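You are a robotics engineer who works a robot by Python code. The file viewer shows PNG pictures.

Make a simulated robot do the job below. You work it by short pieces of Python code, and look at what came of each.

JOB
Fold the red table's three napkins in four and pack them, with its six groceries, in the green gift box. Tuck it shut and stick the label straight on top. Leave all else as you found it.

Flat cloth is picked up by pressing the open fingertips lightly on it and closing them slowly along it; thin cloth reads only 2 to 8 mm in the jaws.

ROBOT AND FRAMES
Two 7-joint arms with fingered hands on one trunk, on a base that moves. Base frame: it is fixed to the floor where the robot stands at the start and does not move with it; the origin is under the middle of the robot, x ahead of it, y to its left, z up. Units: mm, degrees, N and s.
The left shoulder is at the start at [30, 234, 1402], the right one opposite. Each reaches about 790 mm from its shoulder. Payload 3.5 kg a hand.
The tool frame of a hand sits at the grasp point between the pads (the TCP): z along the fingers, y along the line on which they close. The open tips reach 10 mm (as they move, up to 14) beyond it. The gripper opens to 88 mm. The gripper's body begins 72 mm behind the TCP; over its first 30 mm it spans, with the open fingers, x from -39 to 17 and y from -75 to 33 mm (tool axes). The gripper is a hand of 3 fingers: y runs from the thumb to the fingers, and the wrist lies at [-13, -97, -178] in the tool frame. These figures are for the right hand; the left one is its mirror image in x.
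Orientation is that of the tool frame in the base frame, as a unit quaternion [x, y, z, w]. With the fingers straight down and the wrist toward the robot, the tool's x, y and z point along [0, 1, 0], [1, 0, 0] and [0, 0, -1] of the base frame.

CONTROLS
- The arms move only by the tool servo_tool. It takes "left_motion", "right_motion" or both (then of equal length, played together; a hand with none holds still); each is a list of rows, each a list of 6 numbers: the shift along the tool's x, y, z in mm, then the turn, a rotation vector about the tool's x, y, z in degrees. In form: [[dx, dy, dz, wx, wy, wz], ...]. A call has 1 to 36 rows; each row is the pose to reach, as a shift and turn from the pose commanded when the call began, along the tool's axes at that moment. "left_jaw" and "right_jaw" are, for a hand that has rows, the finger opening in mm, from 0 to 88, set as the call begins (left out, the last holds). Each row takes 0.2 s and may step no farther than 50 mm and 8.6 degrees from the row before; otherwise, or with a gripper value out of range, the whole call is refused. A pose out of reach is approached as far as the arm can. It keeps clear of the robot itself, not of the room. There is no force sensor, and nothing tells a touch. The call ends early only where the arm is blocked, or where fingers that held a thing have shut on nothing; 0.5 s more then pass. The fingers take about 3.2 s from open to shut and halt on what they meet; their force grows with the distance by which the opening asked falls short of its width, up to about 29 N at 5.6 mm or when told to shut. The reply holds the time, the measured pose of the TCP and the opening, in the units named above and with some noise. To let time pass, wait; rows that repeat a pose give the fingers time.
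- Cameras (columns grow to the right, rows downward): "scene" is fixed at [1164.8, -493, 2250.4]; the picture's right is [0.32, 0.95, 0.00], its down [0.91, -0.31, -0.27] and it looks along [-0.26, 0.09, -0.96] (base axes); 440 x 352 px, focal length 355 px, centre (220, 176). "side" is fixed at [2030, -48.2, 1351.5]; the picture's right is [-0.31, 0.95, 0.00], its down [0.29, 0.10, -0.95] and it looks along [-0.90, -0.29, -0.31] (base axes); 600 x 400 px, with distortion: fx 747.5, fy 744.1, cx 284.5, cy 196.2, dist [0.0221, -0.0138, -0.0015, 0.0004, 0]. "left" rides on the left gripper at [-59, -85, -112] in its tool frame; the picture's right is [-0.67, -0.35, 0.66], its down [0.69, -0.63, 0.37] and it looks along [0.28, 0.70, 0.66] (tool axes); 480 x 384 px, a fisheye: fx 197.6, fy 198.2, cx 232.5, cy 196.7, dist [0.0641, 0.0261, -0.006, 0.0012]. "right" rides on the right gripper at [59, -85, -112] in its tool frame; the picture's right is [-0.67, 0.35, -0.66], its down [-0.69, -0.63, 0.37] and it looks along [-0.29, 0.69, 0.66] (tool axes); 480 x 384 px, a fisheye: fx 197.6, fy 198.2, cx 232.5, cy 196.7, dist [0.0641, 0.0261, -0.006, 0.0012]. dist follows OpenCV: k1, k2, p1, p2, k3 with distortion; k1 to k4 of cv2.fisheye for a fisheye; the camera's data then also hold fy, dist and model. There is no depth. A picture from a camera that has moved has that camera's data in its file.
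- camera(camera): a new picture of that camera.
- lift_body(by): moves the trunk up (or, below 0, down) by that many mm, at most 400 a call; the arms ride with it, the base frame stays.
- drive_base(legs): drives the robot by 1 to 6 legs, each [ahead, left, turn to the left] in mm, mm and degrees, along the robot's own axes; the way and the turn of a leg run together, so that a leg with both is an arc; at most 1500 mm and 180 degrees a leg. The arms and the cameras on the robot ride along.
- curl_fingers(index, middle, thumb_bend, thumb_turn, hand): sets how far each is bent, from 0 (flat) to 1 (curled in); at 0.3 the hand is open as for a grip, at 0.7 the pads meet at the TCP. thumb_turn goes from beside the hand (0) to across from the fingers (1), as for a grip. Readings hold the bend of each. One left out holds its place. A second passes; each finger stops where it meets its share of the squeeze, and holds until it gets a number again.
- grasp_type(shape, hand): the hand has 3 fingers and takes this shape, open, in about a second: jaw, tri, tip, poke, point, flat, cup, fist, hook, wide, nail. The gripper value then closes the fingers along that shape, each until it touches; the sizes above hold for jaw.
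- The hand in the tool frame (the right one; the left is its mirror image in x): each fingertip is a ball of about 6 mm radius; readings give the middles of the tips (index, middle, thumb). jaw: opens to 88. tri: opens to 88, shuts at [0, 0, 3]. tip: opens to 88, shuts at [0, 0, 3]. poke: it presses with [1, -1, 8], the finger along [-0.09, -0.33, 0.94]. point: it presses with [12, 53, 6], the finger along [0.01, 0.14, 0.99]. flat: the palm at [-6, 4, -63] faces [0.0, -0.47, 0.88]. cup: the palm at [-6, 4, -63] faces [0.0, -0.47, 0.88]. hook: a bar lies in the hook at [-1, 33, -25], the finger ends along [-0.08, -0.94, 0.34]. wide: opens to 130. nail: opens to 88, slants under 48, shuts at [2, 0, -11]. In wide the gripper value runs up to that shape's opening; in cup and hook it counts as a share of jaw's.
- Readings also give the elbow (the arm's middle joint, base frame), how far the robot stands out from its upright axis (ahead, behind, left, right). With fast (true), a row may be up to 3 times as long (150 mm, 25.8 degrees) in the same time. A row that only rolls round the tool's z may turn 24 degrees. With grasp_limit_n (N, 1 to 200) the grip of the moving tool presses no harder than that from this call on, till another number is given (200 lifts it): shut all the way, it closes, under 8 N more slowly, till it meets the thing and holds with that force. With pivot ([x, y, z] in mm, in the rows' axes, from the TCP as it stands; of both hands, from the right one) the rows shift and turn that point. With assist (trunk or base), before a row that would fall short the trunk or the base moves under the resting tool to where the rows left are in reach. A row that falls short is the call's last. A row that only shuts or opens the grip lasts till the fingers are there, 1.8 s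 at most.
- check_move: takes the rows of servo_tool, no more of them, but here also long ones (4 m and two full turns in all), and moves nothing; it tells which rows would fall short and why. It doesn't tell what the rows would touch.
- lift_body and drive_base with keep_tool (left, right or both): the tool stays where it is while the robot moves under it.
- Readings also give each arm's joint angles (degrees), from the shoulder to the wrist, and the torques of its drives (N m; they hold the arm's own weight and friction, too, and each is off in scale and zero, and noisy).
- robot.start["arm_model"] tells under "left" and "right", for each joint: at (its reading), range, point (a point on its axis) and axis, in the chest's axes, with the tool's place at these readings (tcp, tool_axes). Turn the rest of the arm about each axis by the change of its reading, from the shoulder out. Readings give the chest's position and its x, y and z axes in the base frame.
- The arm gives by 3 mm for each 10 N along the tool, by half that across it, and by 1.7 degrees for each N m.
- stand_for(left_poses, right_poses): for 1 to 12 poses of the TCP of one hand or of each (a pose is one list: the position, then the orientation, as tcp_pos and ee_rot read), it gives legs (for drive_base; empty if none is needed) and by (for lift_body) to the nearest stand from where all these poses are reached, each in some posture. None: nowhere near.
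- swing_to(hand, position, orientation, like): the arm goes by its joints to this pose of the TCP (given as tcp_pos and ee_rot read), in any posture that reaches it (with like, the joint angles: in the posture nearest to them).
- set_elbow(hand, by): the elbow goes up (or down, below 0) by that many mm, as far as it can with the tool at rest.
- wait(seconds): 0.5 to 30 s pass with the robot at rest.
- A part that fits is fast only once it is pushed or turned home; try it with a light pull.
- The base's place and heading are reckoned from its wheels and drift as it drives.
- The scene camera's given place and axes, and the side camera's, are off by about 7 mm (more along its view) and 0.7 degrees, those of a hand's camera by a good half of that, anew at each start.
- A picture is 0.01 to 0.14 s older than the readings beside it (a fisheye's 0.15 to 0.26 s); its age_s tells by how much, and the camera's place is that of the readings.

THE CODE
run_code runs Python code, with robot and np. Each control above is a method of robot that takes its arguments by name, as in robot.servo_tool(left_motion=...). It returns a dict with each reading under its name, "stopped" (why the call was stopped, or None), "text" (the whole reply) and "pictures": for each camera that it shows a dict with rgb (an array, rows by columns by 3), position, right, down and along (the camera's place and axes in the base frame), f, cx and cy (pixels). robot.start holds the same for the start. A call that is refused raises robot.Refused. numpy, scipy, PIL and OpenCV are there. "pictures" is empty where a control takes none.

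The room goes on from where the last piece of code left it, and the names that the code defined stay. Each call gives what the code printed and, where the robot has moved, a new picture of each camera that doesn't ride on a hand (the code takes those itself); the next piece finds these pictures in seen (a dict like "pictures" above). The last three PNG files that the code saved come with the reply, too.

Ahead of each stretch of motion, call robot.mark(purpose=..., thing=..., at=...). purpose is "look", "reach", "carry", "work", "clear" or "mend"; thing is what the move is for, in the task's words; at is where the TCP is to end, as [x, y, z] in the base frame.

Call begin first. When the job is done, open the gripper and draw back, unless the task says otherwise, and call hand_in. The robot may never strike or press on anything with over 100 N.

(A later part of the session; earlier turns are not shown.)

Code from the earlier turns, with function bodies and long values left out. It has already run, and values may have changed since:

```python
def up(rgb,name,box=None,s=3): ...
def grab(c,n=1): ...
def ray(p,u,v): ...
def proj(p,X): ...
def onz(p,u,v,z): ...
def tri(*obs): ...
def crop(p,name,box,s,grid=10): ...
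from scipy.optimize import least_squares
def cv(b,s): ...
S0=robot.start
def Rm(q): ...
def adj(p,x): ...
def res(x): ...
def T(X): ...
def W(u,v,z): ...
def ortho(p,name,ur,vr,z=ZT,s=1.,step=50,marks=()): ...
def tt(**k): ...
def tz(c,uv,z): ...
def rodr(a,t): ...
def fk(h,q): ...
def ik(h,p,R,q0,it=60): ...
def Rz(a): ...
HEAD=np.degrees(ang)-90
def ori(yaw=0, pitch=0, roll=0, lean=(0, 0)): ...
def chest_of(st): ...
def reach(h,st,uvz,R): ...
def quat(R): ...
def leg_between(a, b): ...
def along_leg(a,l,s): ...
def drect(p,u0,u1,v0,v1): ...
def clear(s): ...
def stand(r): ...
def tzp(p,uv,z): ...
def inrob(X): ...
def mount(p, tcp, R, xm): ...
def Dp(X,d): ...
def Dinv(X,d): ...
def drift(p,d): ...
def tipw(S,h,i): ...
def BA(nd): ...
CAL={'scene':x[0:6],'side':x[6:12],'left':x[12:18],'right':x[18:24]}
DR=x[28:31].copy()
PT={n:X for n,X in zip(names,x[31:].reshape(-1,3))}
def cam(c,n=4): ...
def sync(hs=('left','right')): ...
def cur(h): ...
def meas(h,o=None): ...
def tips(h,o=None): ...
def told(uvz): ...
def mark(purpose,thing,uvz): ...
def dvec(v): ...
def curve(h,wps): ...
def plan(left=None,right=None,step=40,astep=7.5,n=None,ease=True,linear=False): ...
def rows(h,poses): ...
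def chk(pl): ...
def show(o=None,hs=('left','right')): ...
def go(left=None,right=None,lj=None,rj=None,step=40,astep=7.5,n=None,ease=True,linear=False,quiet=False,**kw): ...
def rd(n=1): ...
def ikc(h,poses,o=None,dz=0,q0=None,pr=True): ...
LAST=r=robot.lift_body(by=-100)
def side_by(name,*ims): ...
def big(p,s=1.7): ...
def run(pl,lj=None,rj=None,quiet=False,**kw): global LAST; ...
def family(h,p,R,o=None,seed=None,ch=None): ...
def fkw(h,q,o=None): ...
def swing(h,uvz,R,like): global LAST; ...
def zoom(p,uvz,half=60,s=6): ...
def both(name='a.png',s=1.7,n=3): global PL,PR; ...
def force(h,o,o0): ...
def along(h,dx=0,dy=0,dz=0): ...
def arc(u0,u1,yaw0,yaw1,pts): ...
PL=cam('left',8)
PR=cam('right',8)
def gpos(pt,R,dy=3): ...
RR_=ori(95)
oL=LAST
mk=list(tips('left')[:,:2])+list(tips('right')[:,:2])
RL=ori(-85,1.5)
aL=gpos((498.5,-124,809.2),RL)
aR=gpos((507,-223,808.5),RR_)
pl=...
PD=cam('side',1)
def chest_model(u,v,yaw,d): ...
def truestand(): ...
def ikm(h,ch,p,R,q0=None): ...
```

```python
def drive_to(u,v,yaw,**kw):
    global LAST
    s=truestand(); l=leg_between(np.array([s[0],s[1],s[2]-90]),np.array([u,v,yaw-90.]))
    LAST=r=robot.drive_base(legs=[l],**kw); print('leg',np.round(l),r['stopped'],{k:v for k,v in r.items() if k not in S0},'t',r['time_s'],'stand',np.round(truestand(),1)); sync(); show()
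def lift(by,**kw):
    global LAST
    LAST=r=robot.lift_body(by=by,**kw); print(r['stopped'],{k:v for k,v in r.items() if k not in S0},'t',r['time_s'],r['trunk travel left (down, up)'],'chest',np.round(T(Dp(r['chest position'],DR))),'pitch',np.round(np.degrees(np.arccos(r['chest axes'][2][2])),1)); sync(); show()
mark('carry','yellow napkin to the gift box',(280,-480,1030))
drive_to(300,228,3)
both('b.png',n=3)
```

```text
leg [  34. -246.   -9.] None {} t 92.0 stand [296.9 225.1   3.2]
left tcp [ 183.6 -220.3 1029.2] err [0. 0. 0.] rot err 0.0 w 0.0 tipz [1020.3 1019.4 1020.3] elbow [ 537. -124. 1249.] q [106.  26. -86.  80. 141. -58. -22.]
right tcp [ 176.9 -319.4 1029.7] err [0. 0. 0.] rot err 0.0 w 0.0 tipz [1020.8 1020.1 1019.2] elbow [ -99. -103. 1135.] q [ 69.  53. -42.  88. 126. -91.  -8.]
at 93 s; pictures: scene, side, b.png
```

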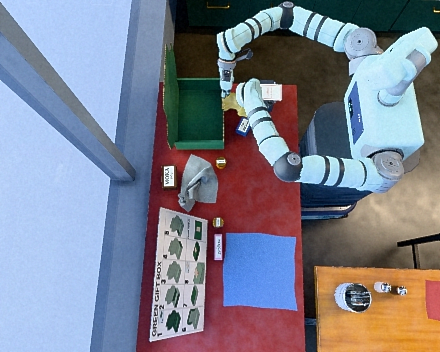

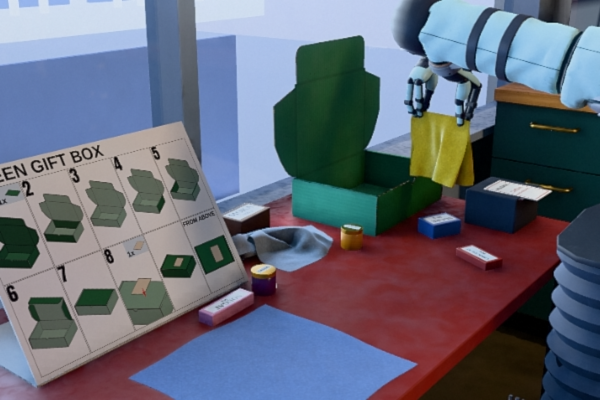

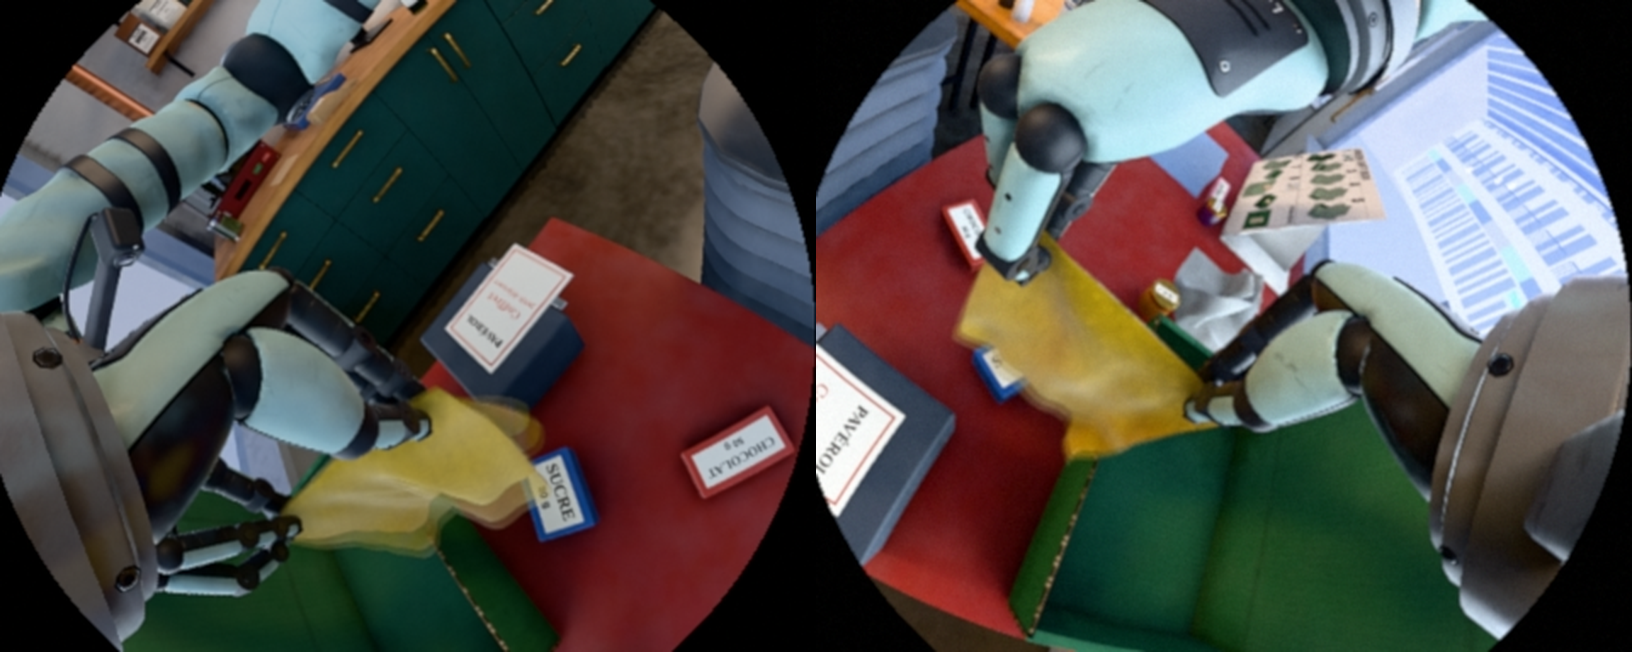

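```python
def register(obs,apply=True):
    # obs: list of (picture, point name or true xyz, X, Y, scale)
    global DR
    def res(d):
        r=[]
        for p,n,X,Y,s in obs:
            h='left' if p is PL else 'right'
            q=drift(mount(p['raw'],None,p['Rt'],CAL[h]),d); Pn=PT[n] if isinstance(n,str) else n
            r+=list(proj(q,Pn)-np.array([X/s-.5,Y/s-.5]))
        return np.r_[r,(d[2]-DR[2])/0.3]
    s=least_squares(res,DR,loss='soft_l1'); print('drift',np.round(DR,2),'->',np.round(s.x,2),'res',np.round(s.fun,1))
    if apply: DR=s.x
register([(PL,'L4',517,243,1.7),(PL,'L3',574,274,1.7),(PL,'L2',492,375,1.7),(PL,'L1',444,325,1.7),(PL,'TC1',552,218,1.7),(PR,'L2',905-816,416,1.7),(PR,'boxFFt',1153-816,320,1.7),(PR,'cardT',1384-816,218,1.7),(PR,'G1',1191-816,247,1.7),(PR,'boxFNt',1031-816,635,1.7)])
show()
# box axes
bF=T(PT['boxFFt']);bN=T(PT['boxFNt']); BYAW=np.degrees(np.arctan2(bF[1]-bN[1],bF[0]-bN[0])); print('box yaw',BYAW, T(PT['boxBFt']))
ch=chest_model(*truestand(),335)
for h,p,R in [('right',(280,-484,1030),ori(90,lean=(20,0))),('right',(285,-484,935),ori(90,lean=(20,0))),('right',(170,-487,825),ori(90,lean=(20,0))),('left',(280,-384,1030),ori(-90,lean=(10,0))),('left',(170,-387,825),ori(-90,lean=(10,0)))]:
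    q,e,el=ikm(h,ch,p,R); print('  ',h,round(e),np.round(q),np.round(el))
for h in ['left','right']:
    q,e,el=ikm(h,ch,*cur(h)); print('  now',h,round(e),np.round(q),np.round(el))
```

```text
drift [ 9.86 -0.44  0.11] -> [ 7.63 -1.78 -0.42] res [-1.4  0.1 -0.3 -0.3  0.1 -1.5  0.6  1.8 -0.5 -0.6  0.9 -1.   4.5 -2.8
  1.6  0.1  3.3 -0.1 -2.4  1.  -1.8]
left tcp [ 180.3 -219.6 1029.2] err [0. 0. 0.] rot err 0.0 w 0.0 tipz [1020.3 1019.4 1020.3] elbow [ 535. -127. 1249.] q [106.  26. -86.  80. 141. -58. -22.]
right tcp [ 172.6 -318.6 1029.7] err [0. 0. 0.] rot err 0.0 w 0.0 tipz [1020.8 1020.1 1019.2] elbow [-101. -100. 1135.] q [ 69.  53. -42.  88. 126. -91.  -8.]
box yaw 1.4976069909275778 [ 324.96993234 -529.46179553  887.41621272]
   right 0 [105.  33. -38.  48. 115. -96. -29.] [  54. -208. 1082.]
   right 0 [ 94.  32. -38.  57. 107. -87. -32.] [  39. -206. 1018.]
   right 0 [ 76.  40. -32.  61. 108. -83. -48.] [ -32. -175.  950.]
   left 0 [123.  38. -80.  64. 147. -75. -24.] [ 578. -166. 1159.]
   left 0 [108.  15. -85.  51. 130. -54. -33.] [ 483. -183. 1045.]
  now left 0 [130.  34. -80.  85. 150. -68.  -8.] [ 545. -158. 1188.]
  now right 0 [  91.   65.  -38.   95.  142. -102.    8.] [-112. -147. 1070.]
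at 93 s; pictures: none, as the robot has not moved
```

```python
lift(-130,keep_tool='both')
OL=ori(-89,lean=(10,0));OR=ori(91,lean=(17,0))
pl=plan(left=[((225,-330,1040),None),((258,-391,1020),OL),((262,-391,965),OL)],right=[((224,-429,1040),None),((260,-490,1020),OR),((265,-490,965),OR)],step=25)
full=plan(left=[((225,-330,1040),None),((258,-391,1020),OL),((262,-391,965),OL),((165,-393,824),OL)],right=[((224,-429,1040),None),((260,-490,1020),OR),((265,-490,965),OR),((168,-492,824),OR)],step=25); chk(full)
```

```text
None {} t 96.6 [-121.0, 334.0] chest [ 298.  163. 1034.] pitch 17.0
left tcp [ 180.4 -218.9 1030.8] err [0. 0. 0.] rot err 0.0 w 0.0 tipz [1021.9 1021.  1021.9] elbow [ 547. -153. 1186.] q [131.  35. -79.  86. 151. -69.  -7.]
right tcp [ 173.2 -317.5 1030.9] err [0. 0. 0.] rot err 0.0 w 0.0 tipz [1022.  1021.3 1020.4] elbow [-112. -147. 1070.] q [  94.   65.  -39.   95.  144. -103.   10.]
CHECK {'left': 19, 'right': 19} every row is in reach
left fingertips at the last pose, as now bent (base frame): [[485.0, -319.0, 819.0], [478.0, -331.0, 821.0], [493.0, -328.0, 820.0]]
right fingertips at the last pose, as now bent (base frame): [[455.0, -418.0, 820.0], [453.0, -428.0, 823.0], [443.0, -417.0, 820.0]]
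at 97 s; pictures: scene, side
```

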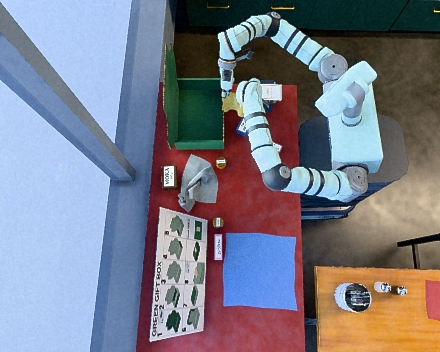

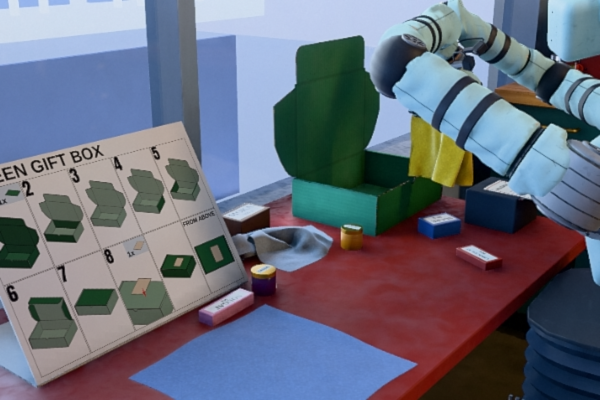

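```python
run(pl)
both('b.png',n=1,s=1.7)
```

```text
t 99.5 rows 12 trunk [-121.0, 334.0]
left tcp [ 262.9 -391.9  963.2] err [ 0.9 -0.9 -1.8] rot err 0.2 w 0.0 tipz [953.4 955.  954.4] elbow [ 572. -184. 1075.] q [108.  33. -61.  67. 126. -80. -15.]
right tcp [ 265.4 -491.7  964. ] err [ 0.4 -1.7 -1. ] rot err 0.5 w 0.0 tipz [954.7 957.3 954.3] elbow [  41. -208. 1048.] q [101.  34. -42.  49. 117. -93. -33.]
at 100 s; pictures: scene, side, b.png
```

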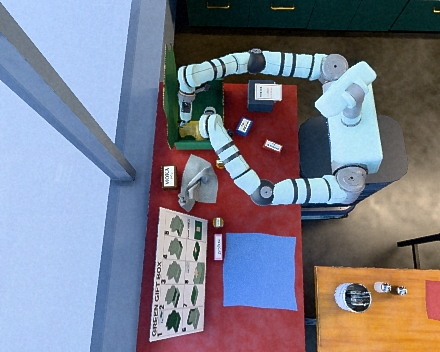

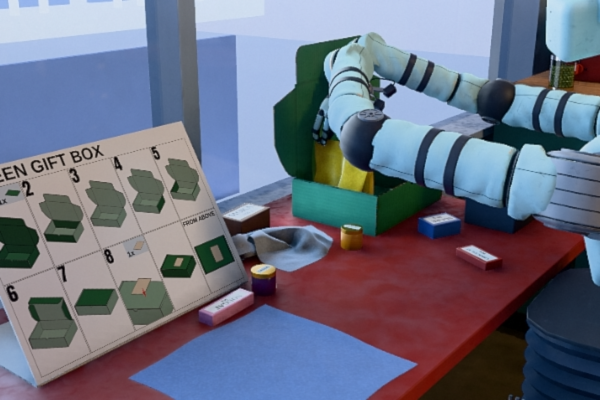

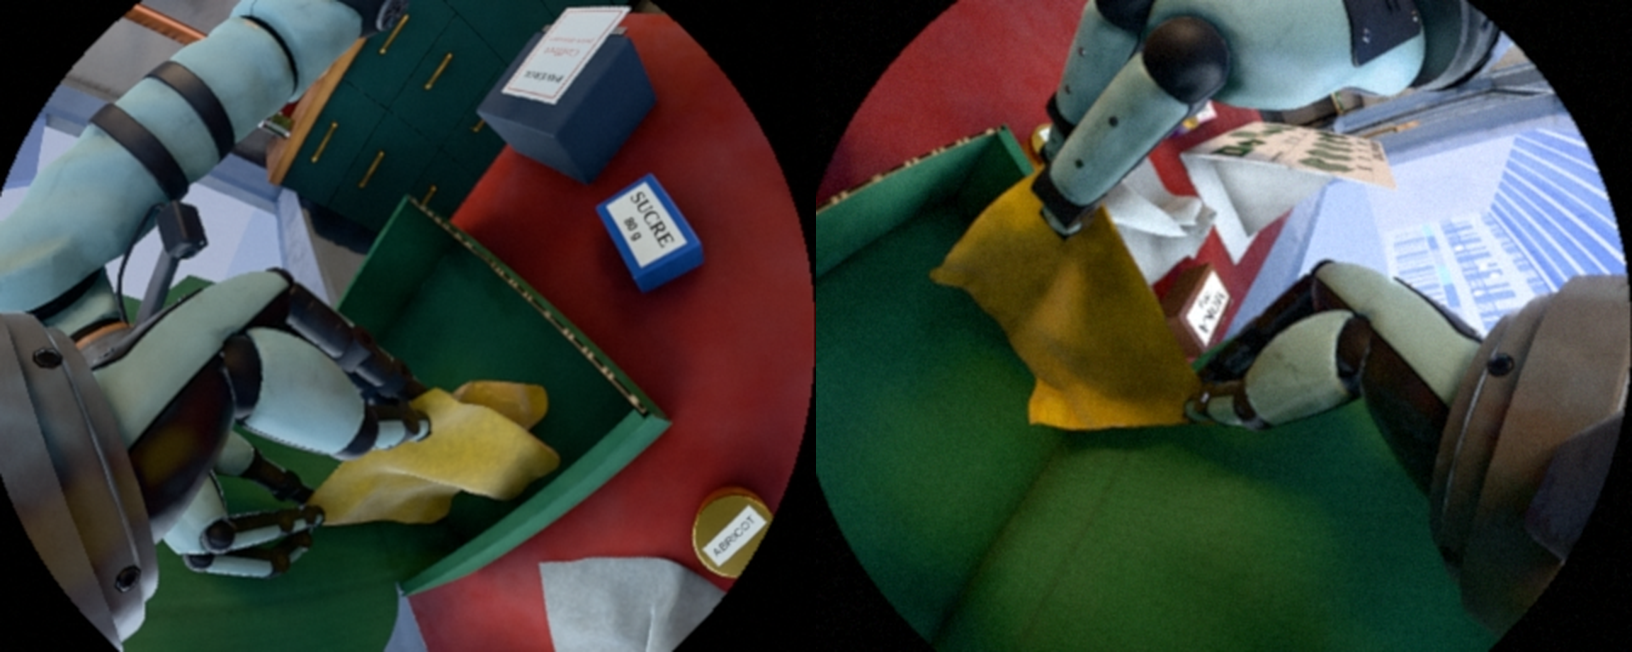

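```python
mark('carry','lay the yellow napkin in the gift box',(162,-492,826))
OL2=ori(-89,lean=(10,8));OR2=ori(91,lean=(17,8))
pl=plan(left=[((274,-391,944),OL),((246,-391,920),OL),((160,-393,826),OL2)],right=[((277,-490,944),OR),((249,-490,920),OR),((163,-492,826),OR2)],step=17); run(pl)
both('b.png',n=1,s=1.7)
```

```text
t 103.7 rows 13 trunk [-121.0, 334.0]
left tcp [ 160.4 -393.7  825.1] err [ 0.4 -0.7 -0.9] rot err 0.2 w 0.0 tipz [815.1 816.6 817.7] elbow [ 446. -174. 1021.] q [106.   7. -69.  42. 114. -72. -22.]
right tcp [ 163.2 -493.1  825.2] err [ 0.2 -1.1 -0.8] rot err 0.3 w 0.0 tipz [816.3 819.  814.3] elbow [ -37. -177.  953.] q [ 78.  42. -34.  54. 121. -84. -54.]
at 104 s; pictures: scene, side, b.png
```

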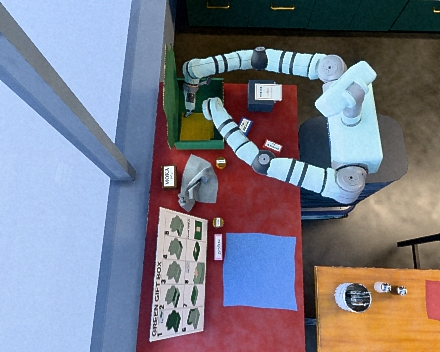

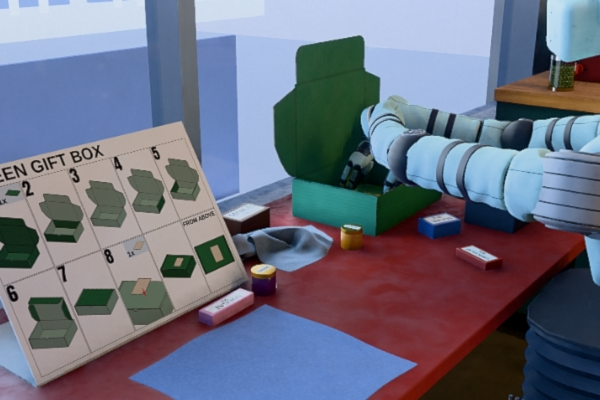

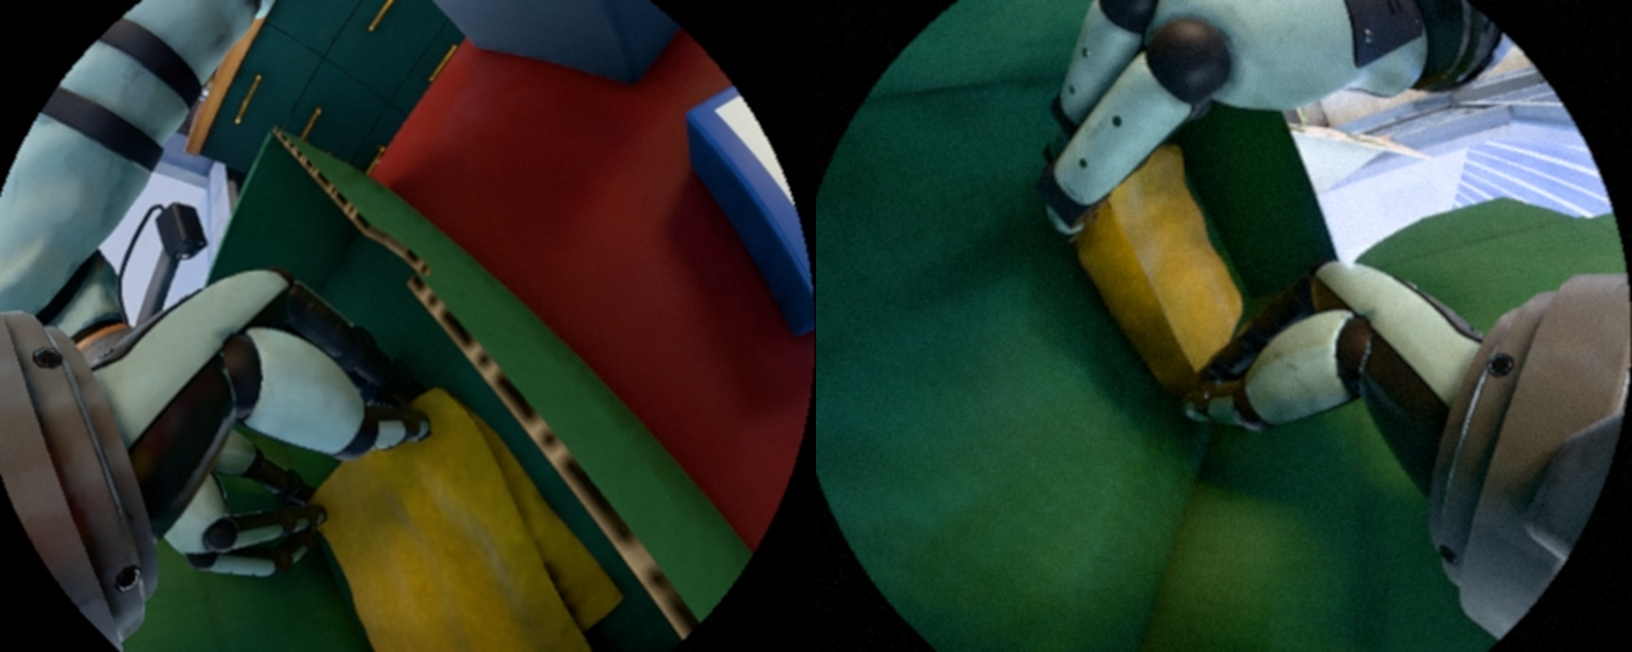

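```python
mark('clear','yellow napkin',(170,-330,960))
pL=cur('left')[0];pR=cur('right')[0]
go(left=[(pL+[-5,0,-1],None)],right=[(pR+[-5,0,-1],None)],lj=30,rj=30,n=4,quiet=True)
pl=plan(left=[((152,-391,870),None),((200,-350,950),ori(-80,lean=(8,0))),((400,-250,965),ori(-30))],right=[((152,-487,870),None),((150,-450,950),ori(80,lean=(12,0))),((140,-330,965),ori(20))],step=35); chk(pl); run(pl)
both('b.png',n=3,s=1.7); PS=cam('scene',6)
side_by('c.png',ortho(PS,None,(0,350),(-560,-300),z=808,s=2.6),ortho(PR,None,(0,350),(-560,-300),z=808,s=2.6))
```

```text
CHECK {'left': 14, 'right': 14} every row is in reach
left fingertips at the last pose, as now bent (base frame): [[735.0, -279.0, 959.0], [744.0, -290.0, 960.0], [771.0, -255.0, 961.0]]
right fingertips at the last pose, as now bent (base frame): [[487.0, -277.0, 961.0], [472.0, -277.0, 961.0], [482.0, -234.0, 961.0]]
t 109.0 rows 14 trunk [-121.0, 334.0]
left tcp [ 401.1 -249.2  964.2] err [ 1.1  0.8 -0.8] rot err 0.2 w 30.8 tipz [953.9 955.7 956. ] elbow [ 736.  -82. 1153.] q [118.  73. -78. 129. 102. -74.  77.]
right tcp [ 140.1 -330.4  964.5] err [ 0.1 -0.4 -0.5] rot err 0.3 w 29.3 tipz [954.9 955.2 955. ] elbow [-152. -109. 1082.] q [ 93.  77. -52. 118. 104. -91.  76.]
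at 109 s; pictures: scene, side, b.png, c.png
```

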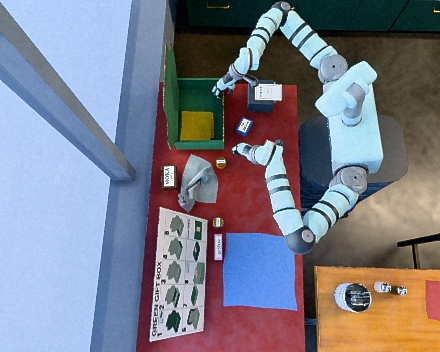

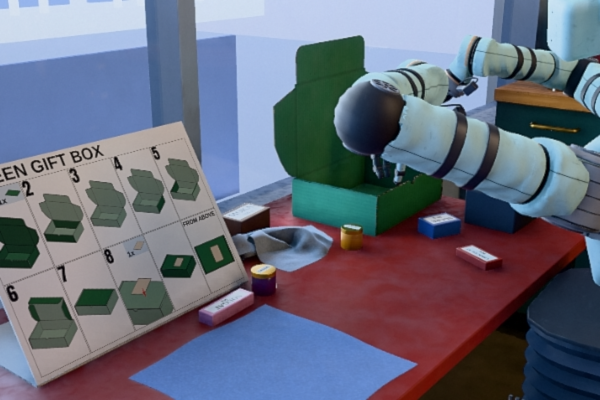

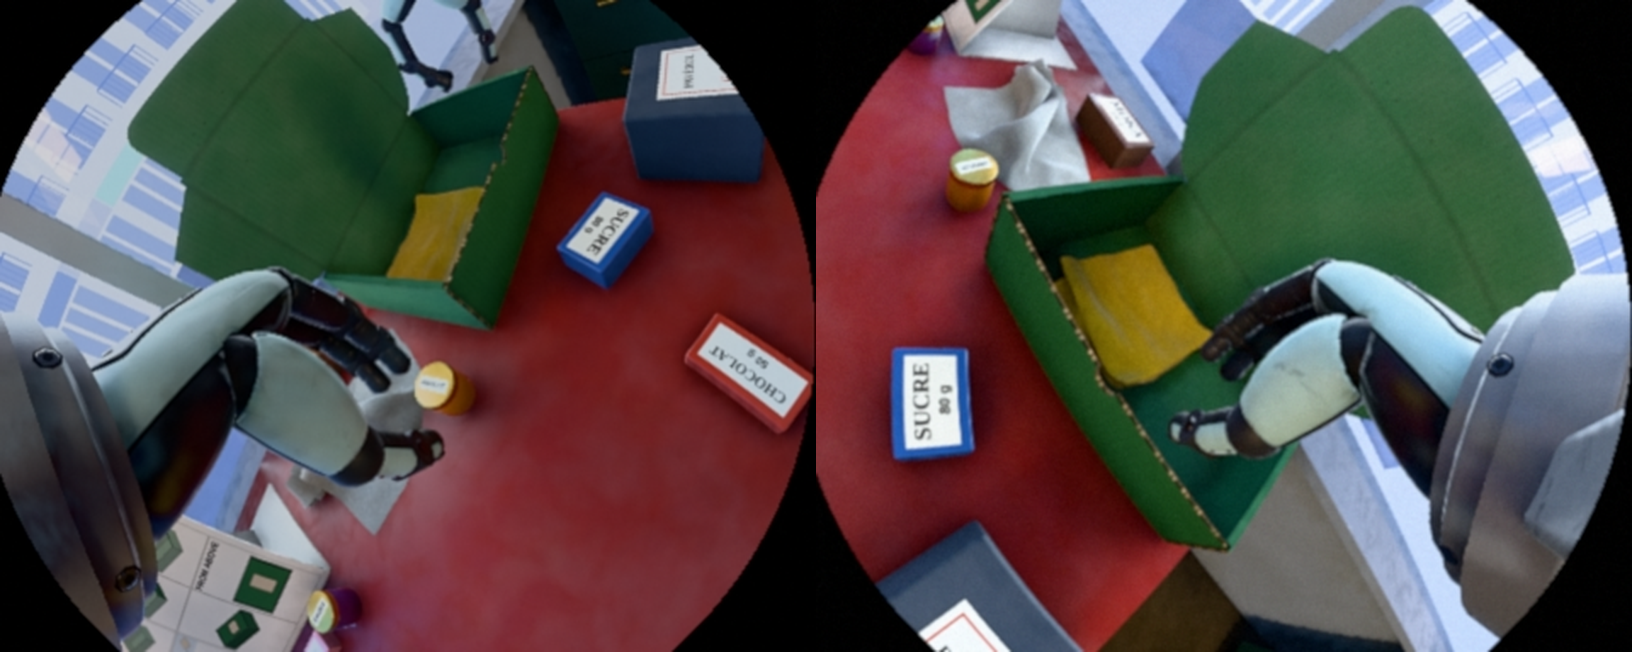

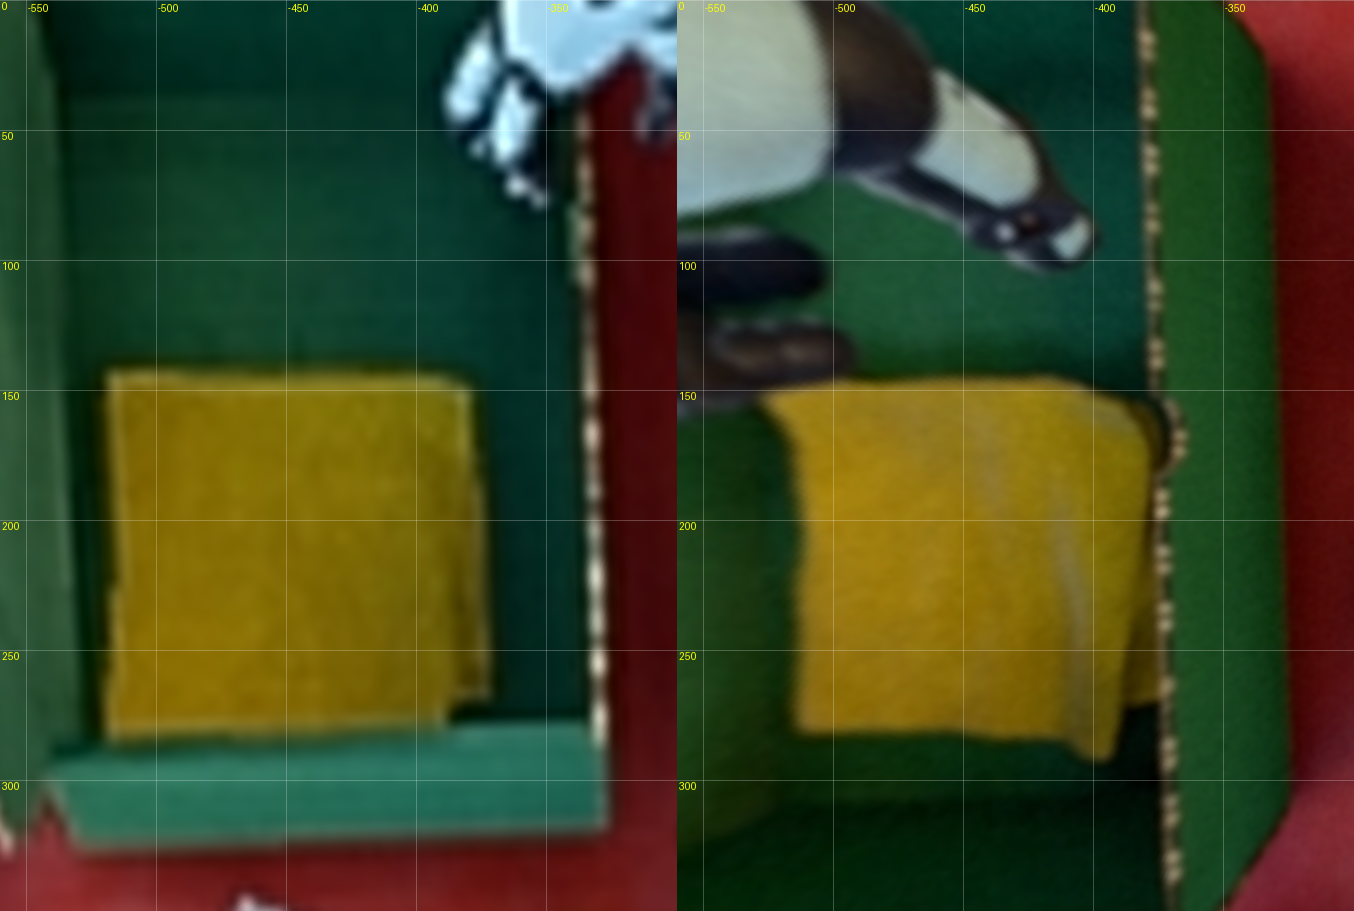

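```python
mark('reach','grey napkin',(378,-455,830))
drive_to(490,250,0)
both('b.png',n=4); PS=cam('scene',6); PD=cam('side',6)
side_by('c.png',ortho(PS,None,(310,660),(-600,-290),z=803,s=2.4),ortho(PR,None,(310,660),(-600,-290),z=803,s=2.4))
side_by('a.png',big(PL,2.2).crop((200,0,1056,845)),big(PR,2.2).crop((0,0,856,845)))
```

```text
leg [-21. 193.  -3.] None {} t 111.2 stand [4.831e+02 2.540e+02 1.000e-01]
left tcp [ 567.9 -227.8  963.7] err [0. 0. 0.] rot err 0.0 w 30.8 tipz [953.3 955.2 955.6] elbow [ 911.  -77. 1153.] q [118.  73. -78. 129. 102. -74.  77.]
right tcp [ 303.8 -297.7  964.6] err [0. 0. 0.] rot err 0.0 w 29.3 tipz [955.  955.3 955.1] elbow [  22.  -63. 1082.] q [ 93.  77. -52. 118. 104. -91.  76.]
at 111 s; pictures: scene, side, b.png, c.png, a.png
```

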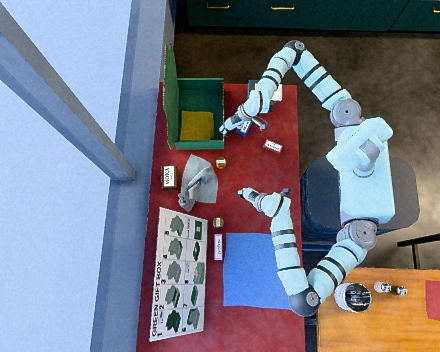

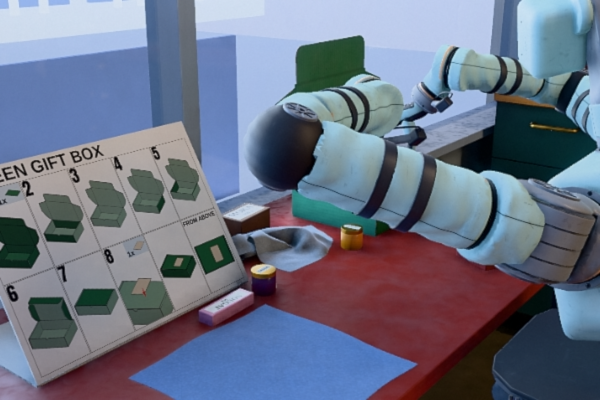

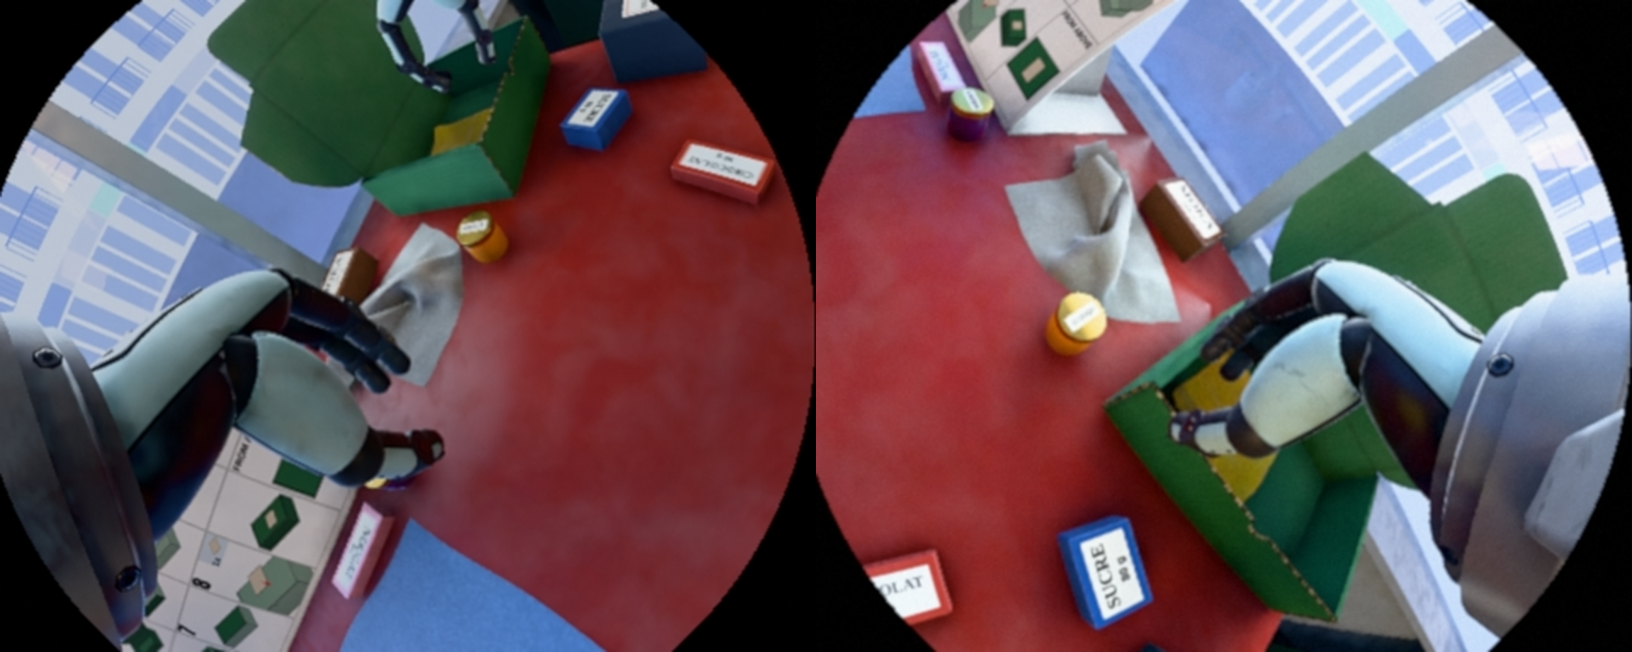

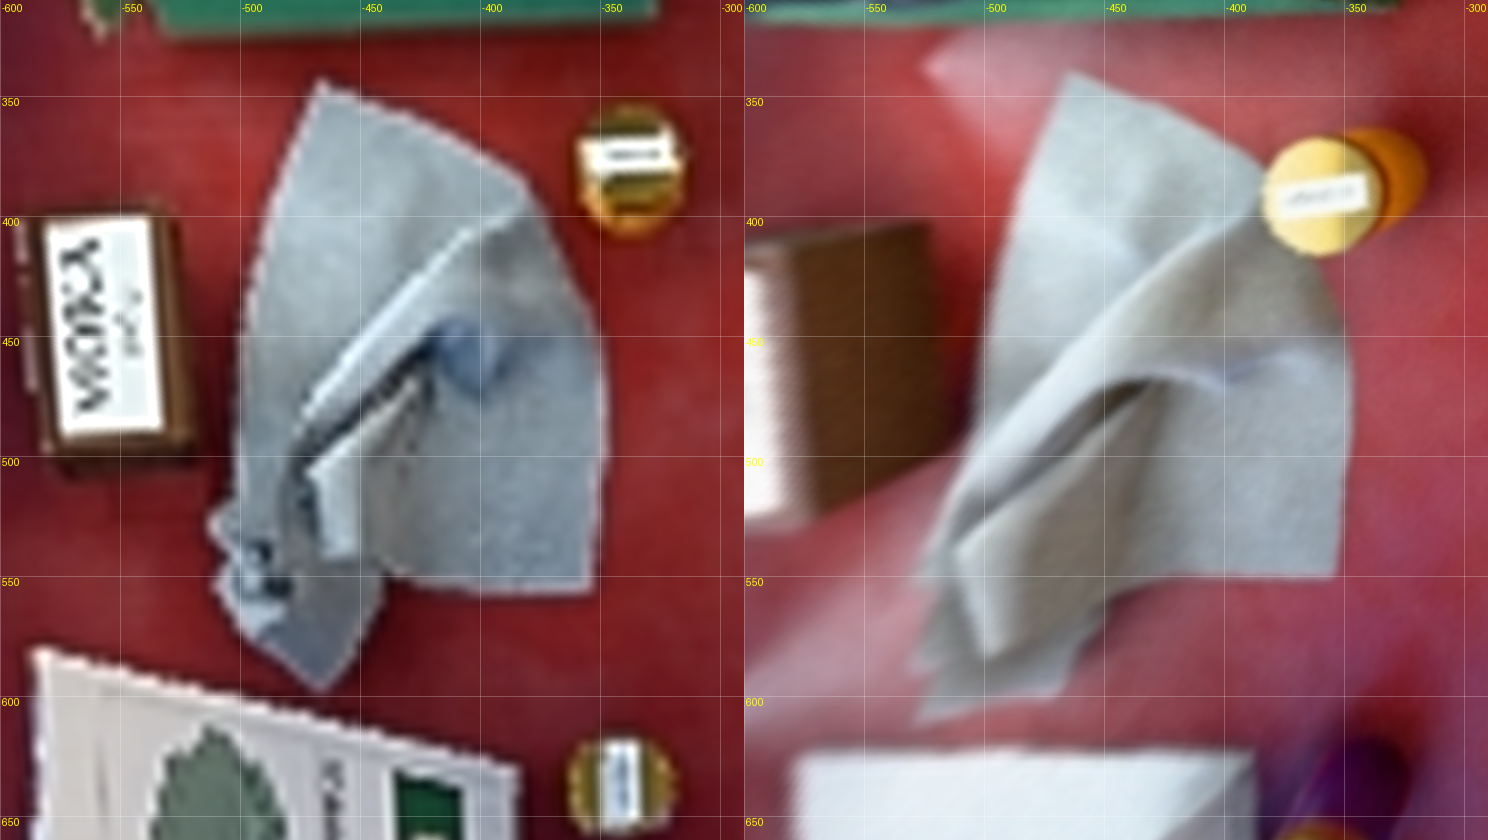

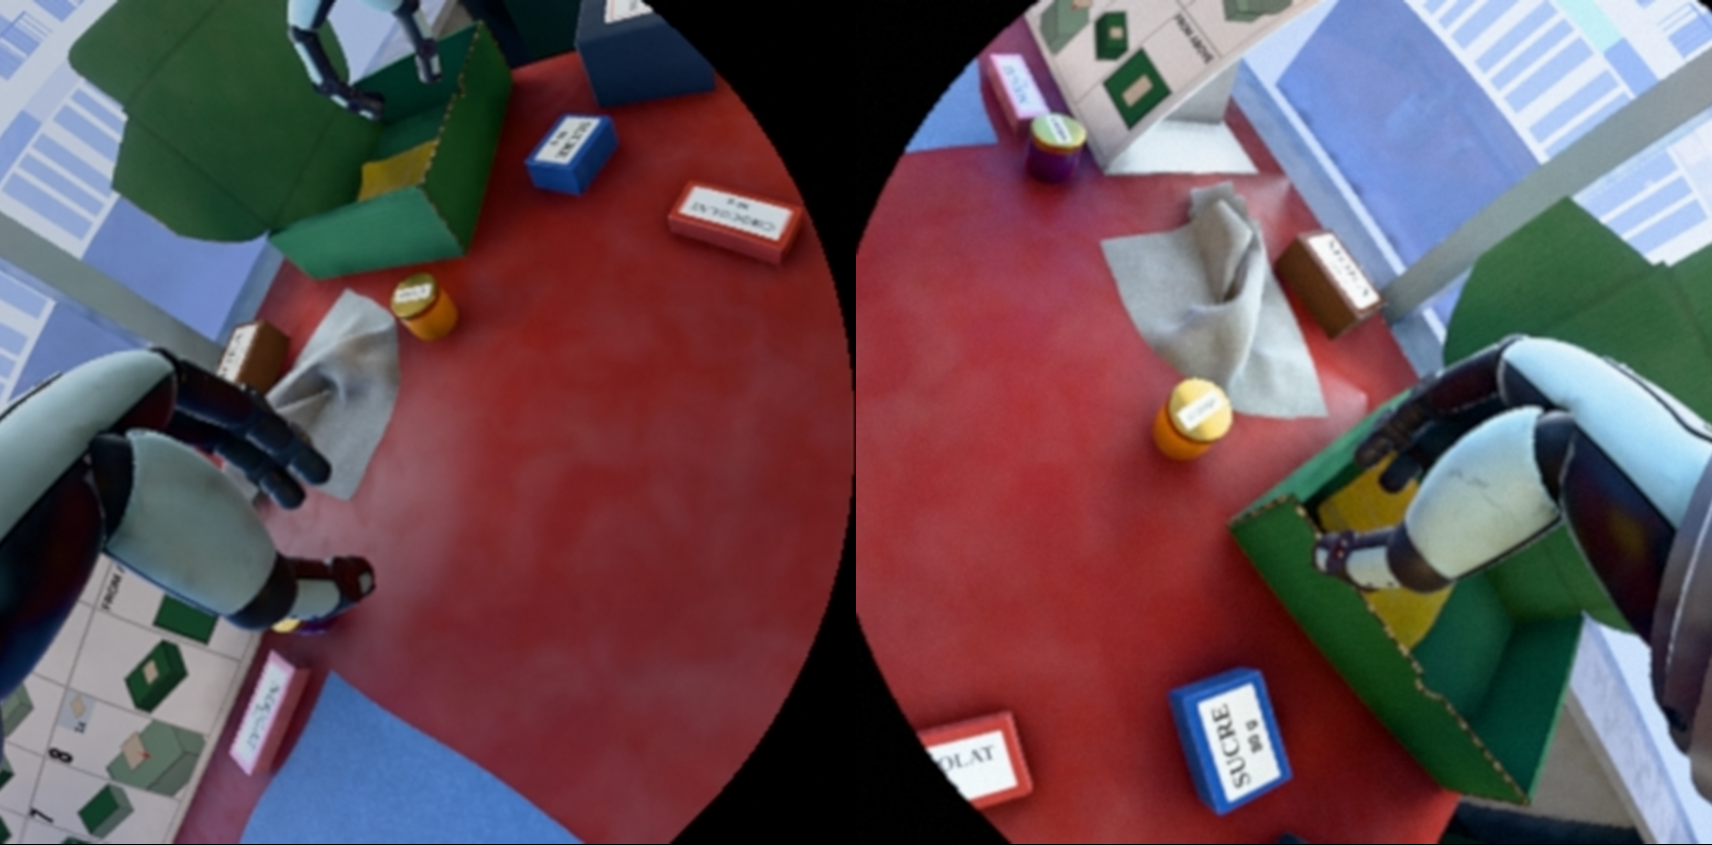

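```python
PT['G2']=W(343,-466,803)
register([(PL,'G1',549,500,2.2),(PL,'G2',547,290,2.2),(PL,'B1',531,671,2.2),(PL,'boxFFb',665,255,2.2),(PL,'boxBFb',515,280,2.2),(PR,'G1',244,241,2.2),(PR,'G2',471,416,2.2),(PR,'B1',141,143,2.2),(PR,'boxFFb',371,524,2.2)])
print(truestand())
gR=np.array([379,-463.]);gL=np.array([540,-385.])
ch=chest_model(*truestand(),384)
for h,p,R in [('right',(*gR,809),ori(55)),('left',(*gL,809),ori(-10))]:
    q,e,el=ikm(h,ch,p,R); print('  ',h,round(e),np.round(q),np.round(el))
pl=plan(left=[((*gL,895),ori(-10))],right=[((360,-370,950),ori(35)),((*(gR+[6,22]),895),ori(50))],step=35); chk(pl);
```

```text
drift [ 7.63 -1.78 -0.42] -> [10.49 -1.37 -0.37] res [ 0.3  0.4 -0.3 -0.8  0.4 -0.   0.6 -0.4 -0.4 -0.   0.2 -1.1  1.  -0.6
 -0.  -1.4  0.1  0.4  0.2]
[4.85347327e+02 2.55404147e+02 1.34989343e-01]
   right 0 [ 91.  43. -47.  64. 106. -78.   1.] [ 151. -172.  942.]
   left 0 [112.  51. -86.  98.  82. -75.  94.] [ 825. -171. 1037.]
CHECK {'left': 7, 'right': 7} every row is in reach
left fingertips at the last pose, as now bent (base frame): [[820.0, -461.0, 891.0], [833.0, -468.0, 892.0], [846.0, -426.0, 893.0]]
right fingertips at the last pose, as now bent (base frame): [[685.0, -460.0, 892.0], [672.0, -467.0, 892.0], [660.0, -425.0, 892.0]]
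at 111 s; pictures: scene, side
```

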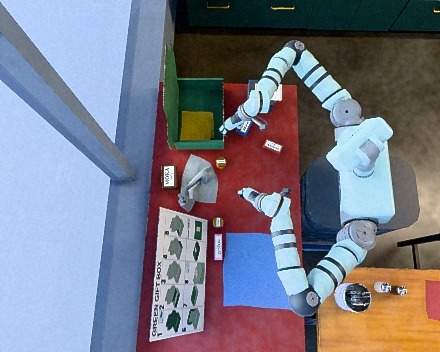

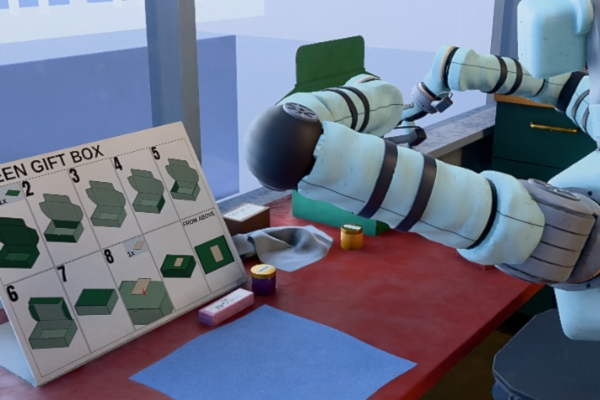

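```python
full=plan(left=[((545,-340,925),ori(-15)),((*gL,870),ori(-10)),((*gL,808),ori(-10))],right=[((365,-400,945),ori(40)),((*gR,870),ori(55)),((*gR,808),ori(55))],step=35); chk(full)
for h in full: ikc(h,full[h])
```

```text
CHECK {'left': 10, 'right': 10} every row is in reach
left fingertips at the last pose, as now bent (base frame): [[820.0, -461.0, 804.0], [833.0, -468.0, 805.0], [846.0, -426.0, 806.0]]
right fingertips at the last pose, as now bent (base frame): [[673.0, -477.0, 805.0], [661.0, -486.0, 805.0], [645.0, -445.0, 805.0]]
left maxerr [0. 0. 0. 0. 0. 0. 0. 0. 0. 0.] q [104.  46. -89.  92.  77. -69.  92.] elbow [ 814. -160. 1059.]
right maxerr [0. 0. 0. 0. 0. 0. 0. 0. 0. 0.] q [ 85.  36. -47.  54. 104. -74.  -8.] elbow [ 176. -156.  967.]
at 111 s; pictures: scene, side
```

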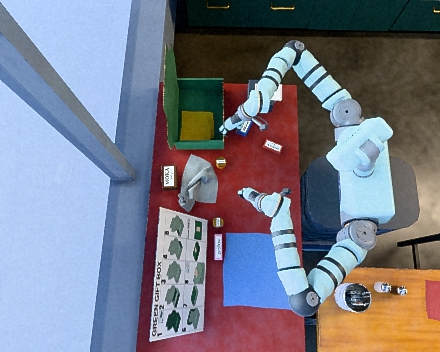

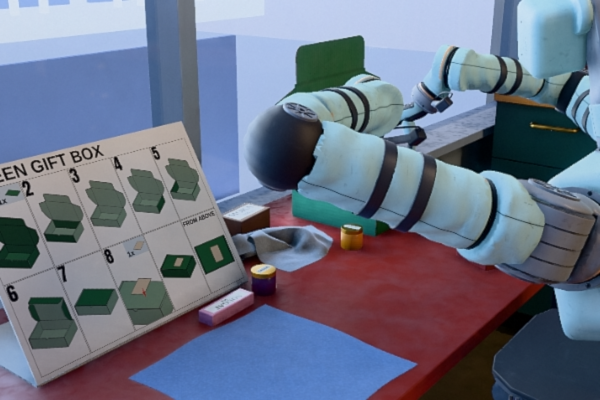

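```python
go(left=[((545,-340,925),ori(-15)),((*gL,865),ori(-10)),((*gL,824),ori(-10))],right=[((368,-400,945),ori(40)),((*gR,880),ori(55)),((*gR,824),ori(55))],step=32,lj=37,rj=37); oL=LAST
both('b.png',n=2)
def marks(): return list(tips('left')[:,:2])+list(tips('right')[:,:2])
side_by('c.png',ortho(PL,None,(320,600),(-520,-320),z=803,s=3.5,step=20,marks=marks()),ortho(PR,None,(320,600),(-520,-320),z=803,s=3.5,step=20,marks=marks()))
print(LAST['left_fingertips'],LAST['right_fingertips'])
```

```text
t 114.5 rows 10 trunk [-122.0, 333.0]
left tcp [ 539.5 -385.9  823.6] err [-0.5 -0.9 -0.4] rot err 0.3 w 35.7 tipz [814.4 814.5 815.6] elbow [ 816. -155. 1071.] q [106.  47. -88.  93.  79. -70.  91.]
right tcp [ 379.2 -463.9  823.8] err [ 0.2 -0.9 -0.2] rot err 0.2 w 35.3 tipz [814.7 814.3 815.1] elbow [ 173. -154.  975.] q [ 86.  37. -46.  55. 104. -76.  -6.]
[[-4.5, 23.8, 3.2], [9.8, 24.3, 3.1], [0.4, -25.7, 2.0]] [[4.7, 24.4, 3.1], [-10.2, 24.9, 3.5], [-0.6, -24.5, 2.7]]
at 115 s; pictures: scene, side, b.png, c.png
```

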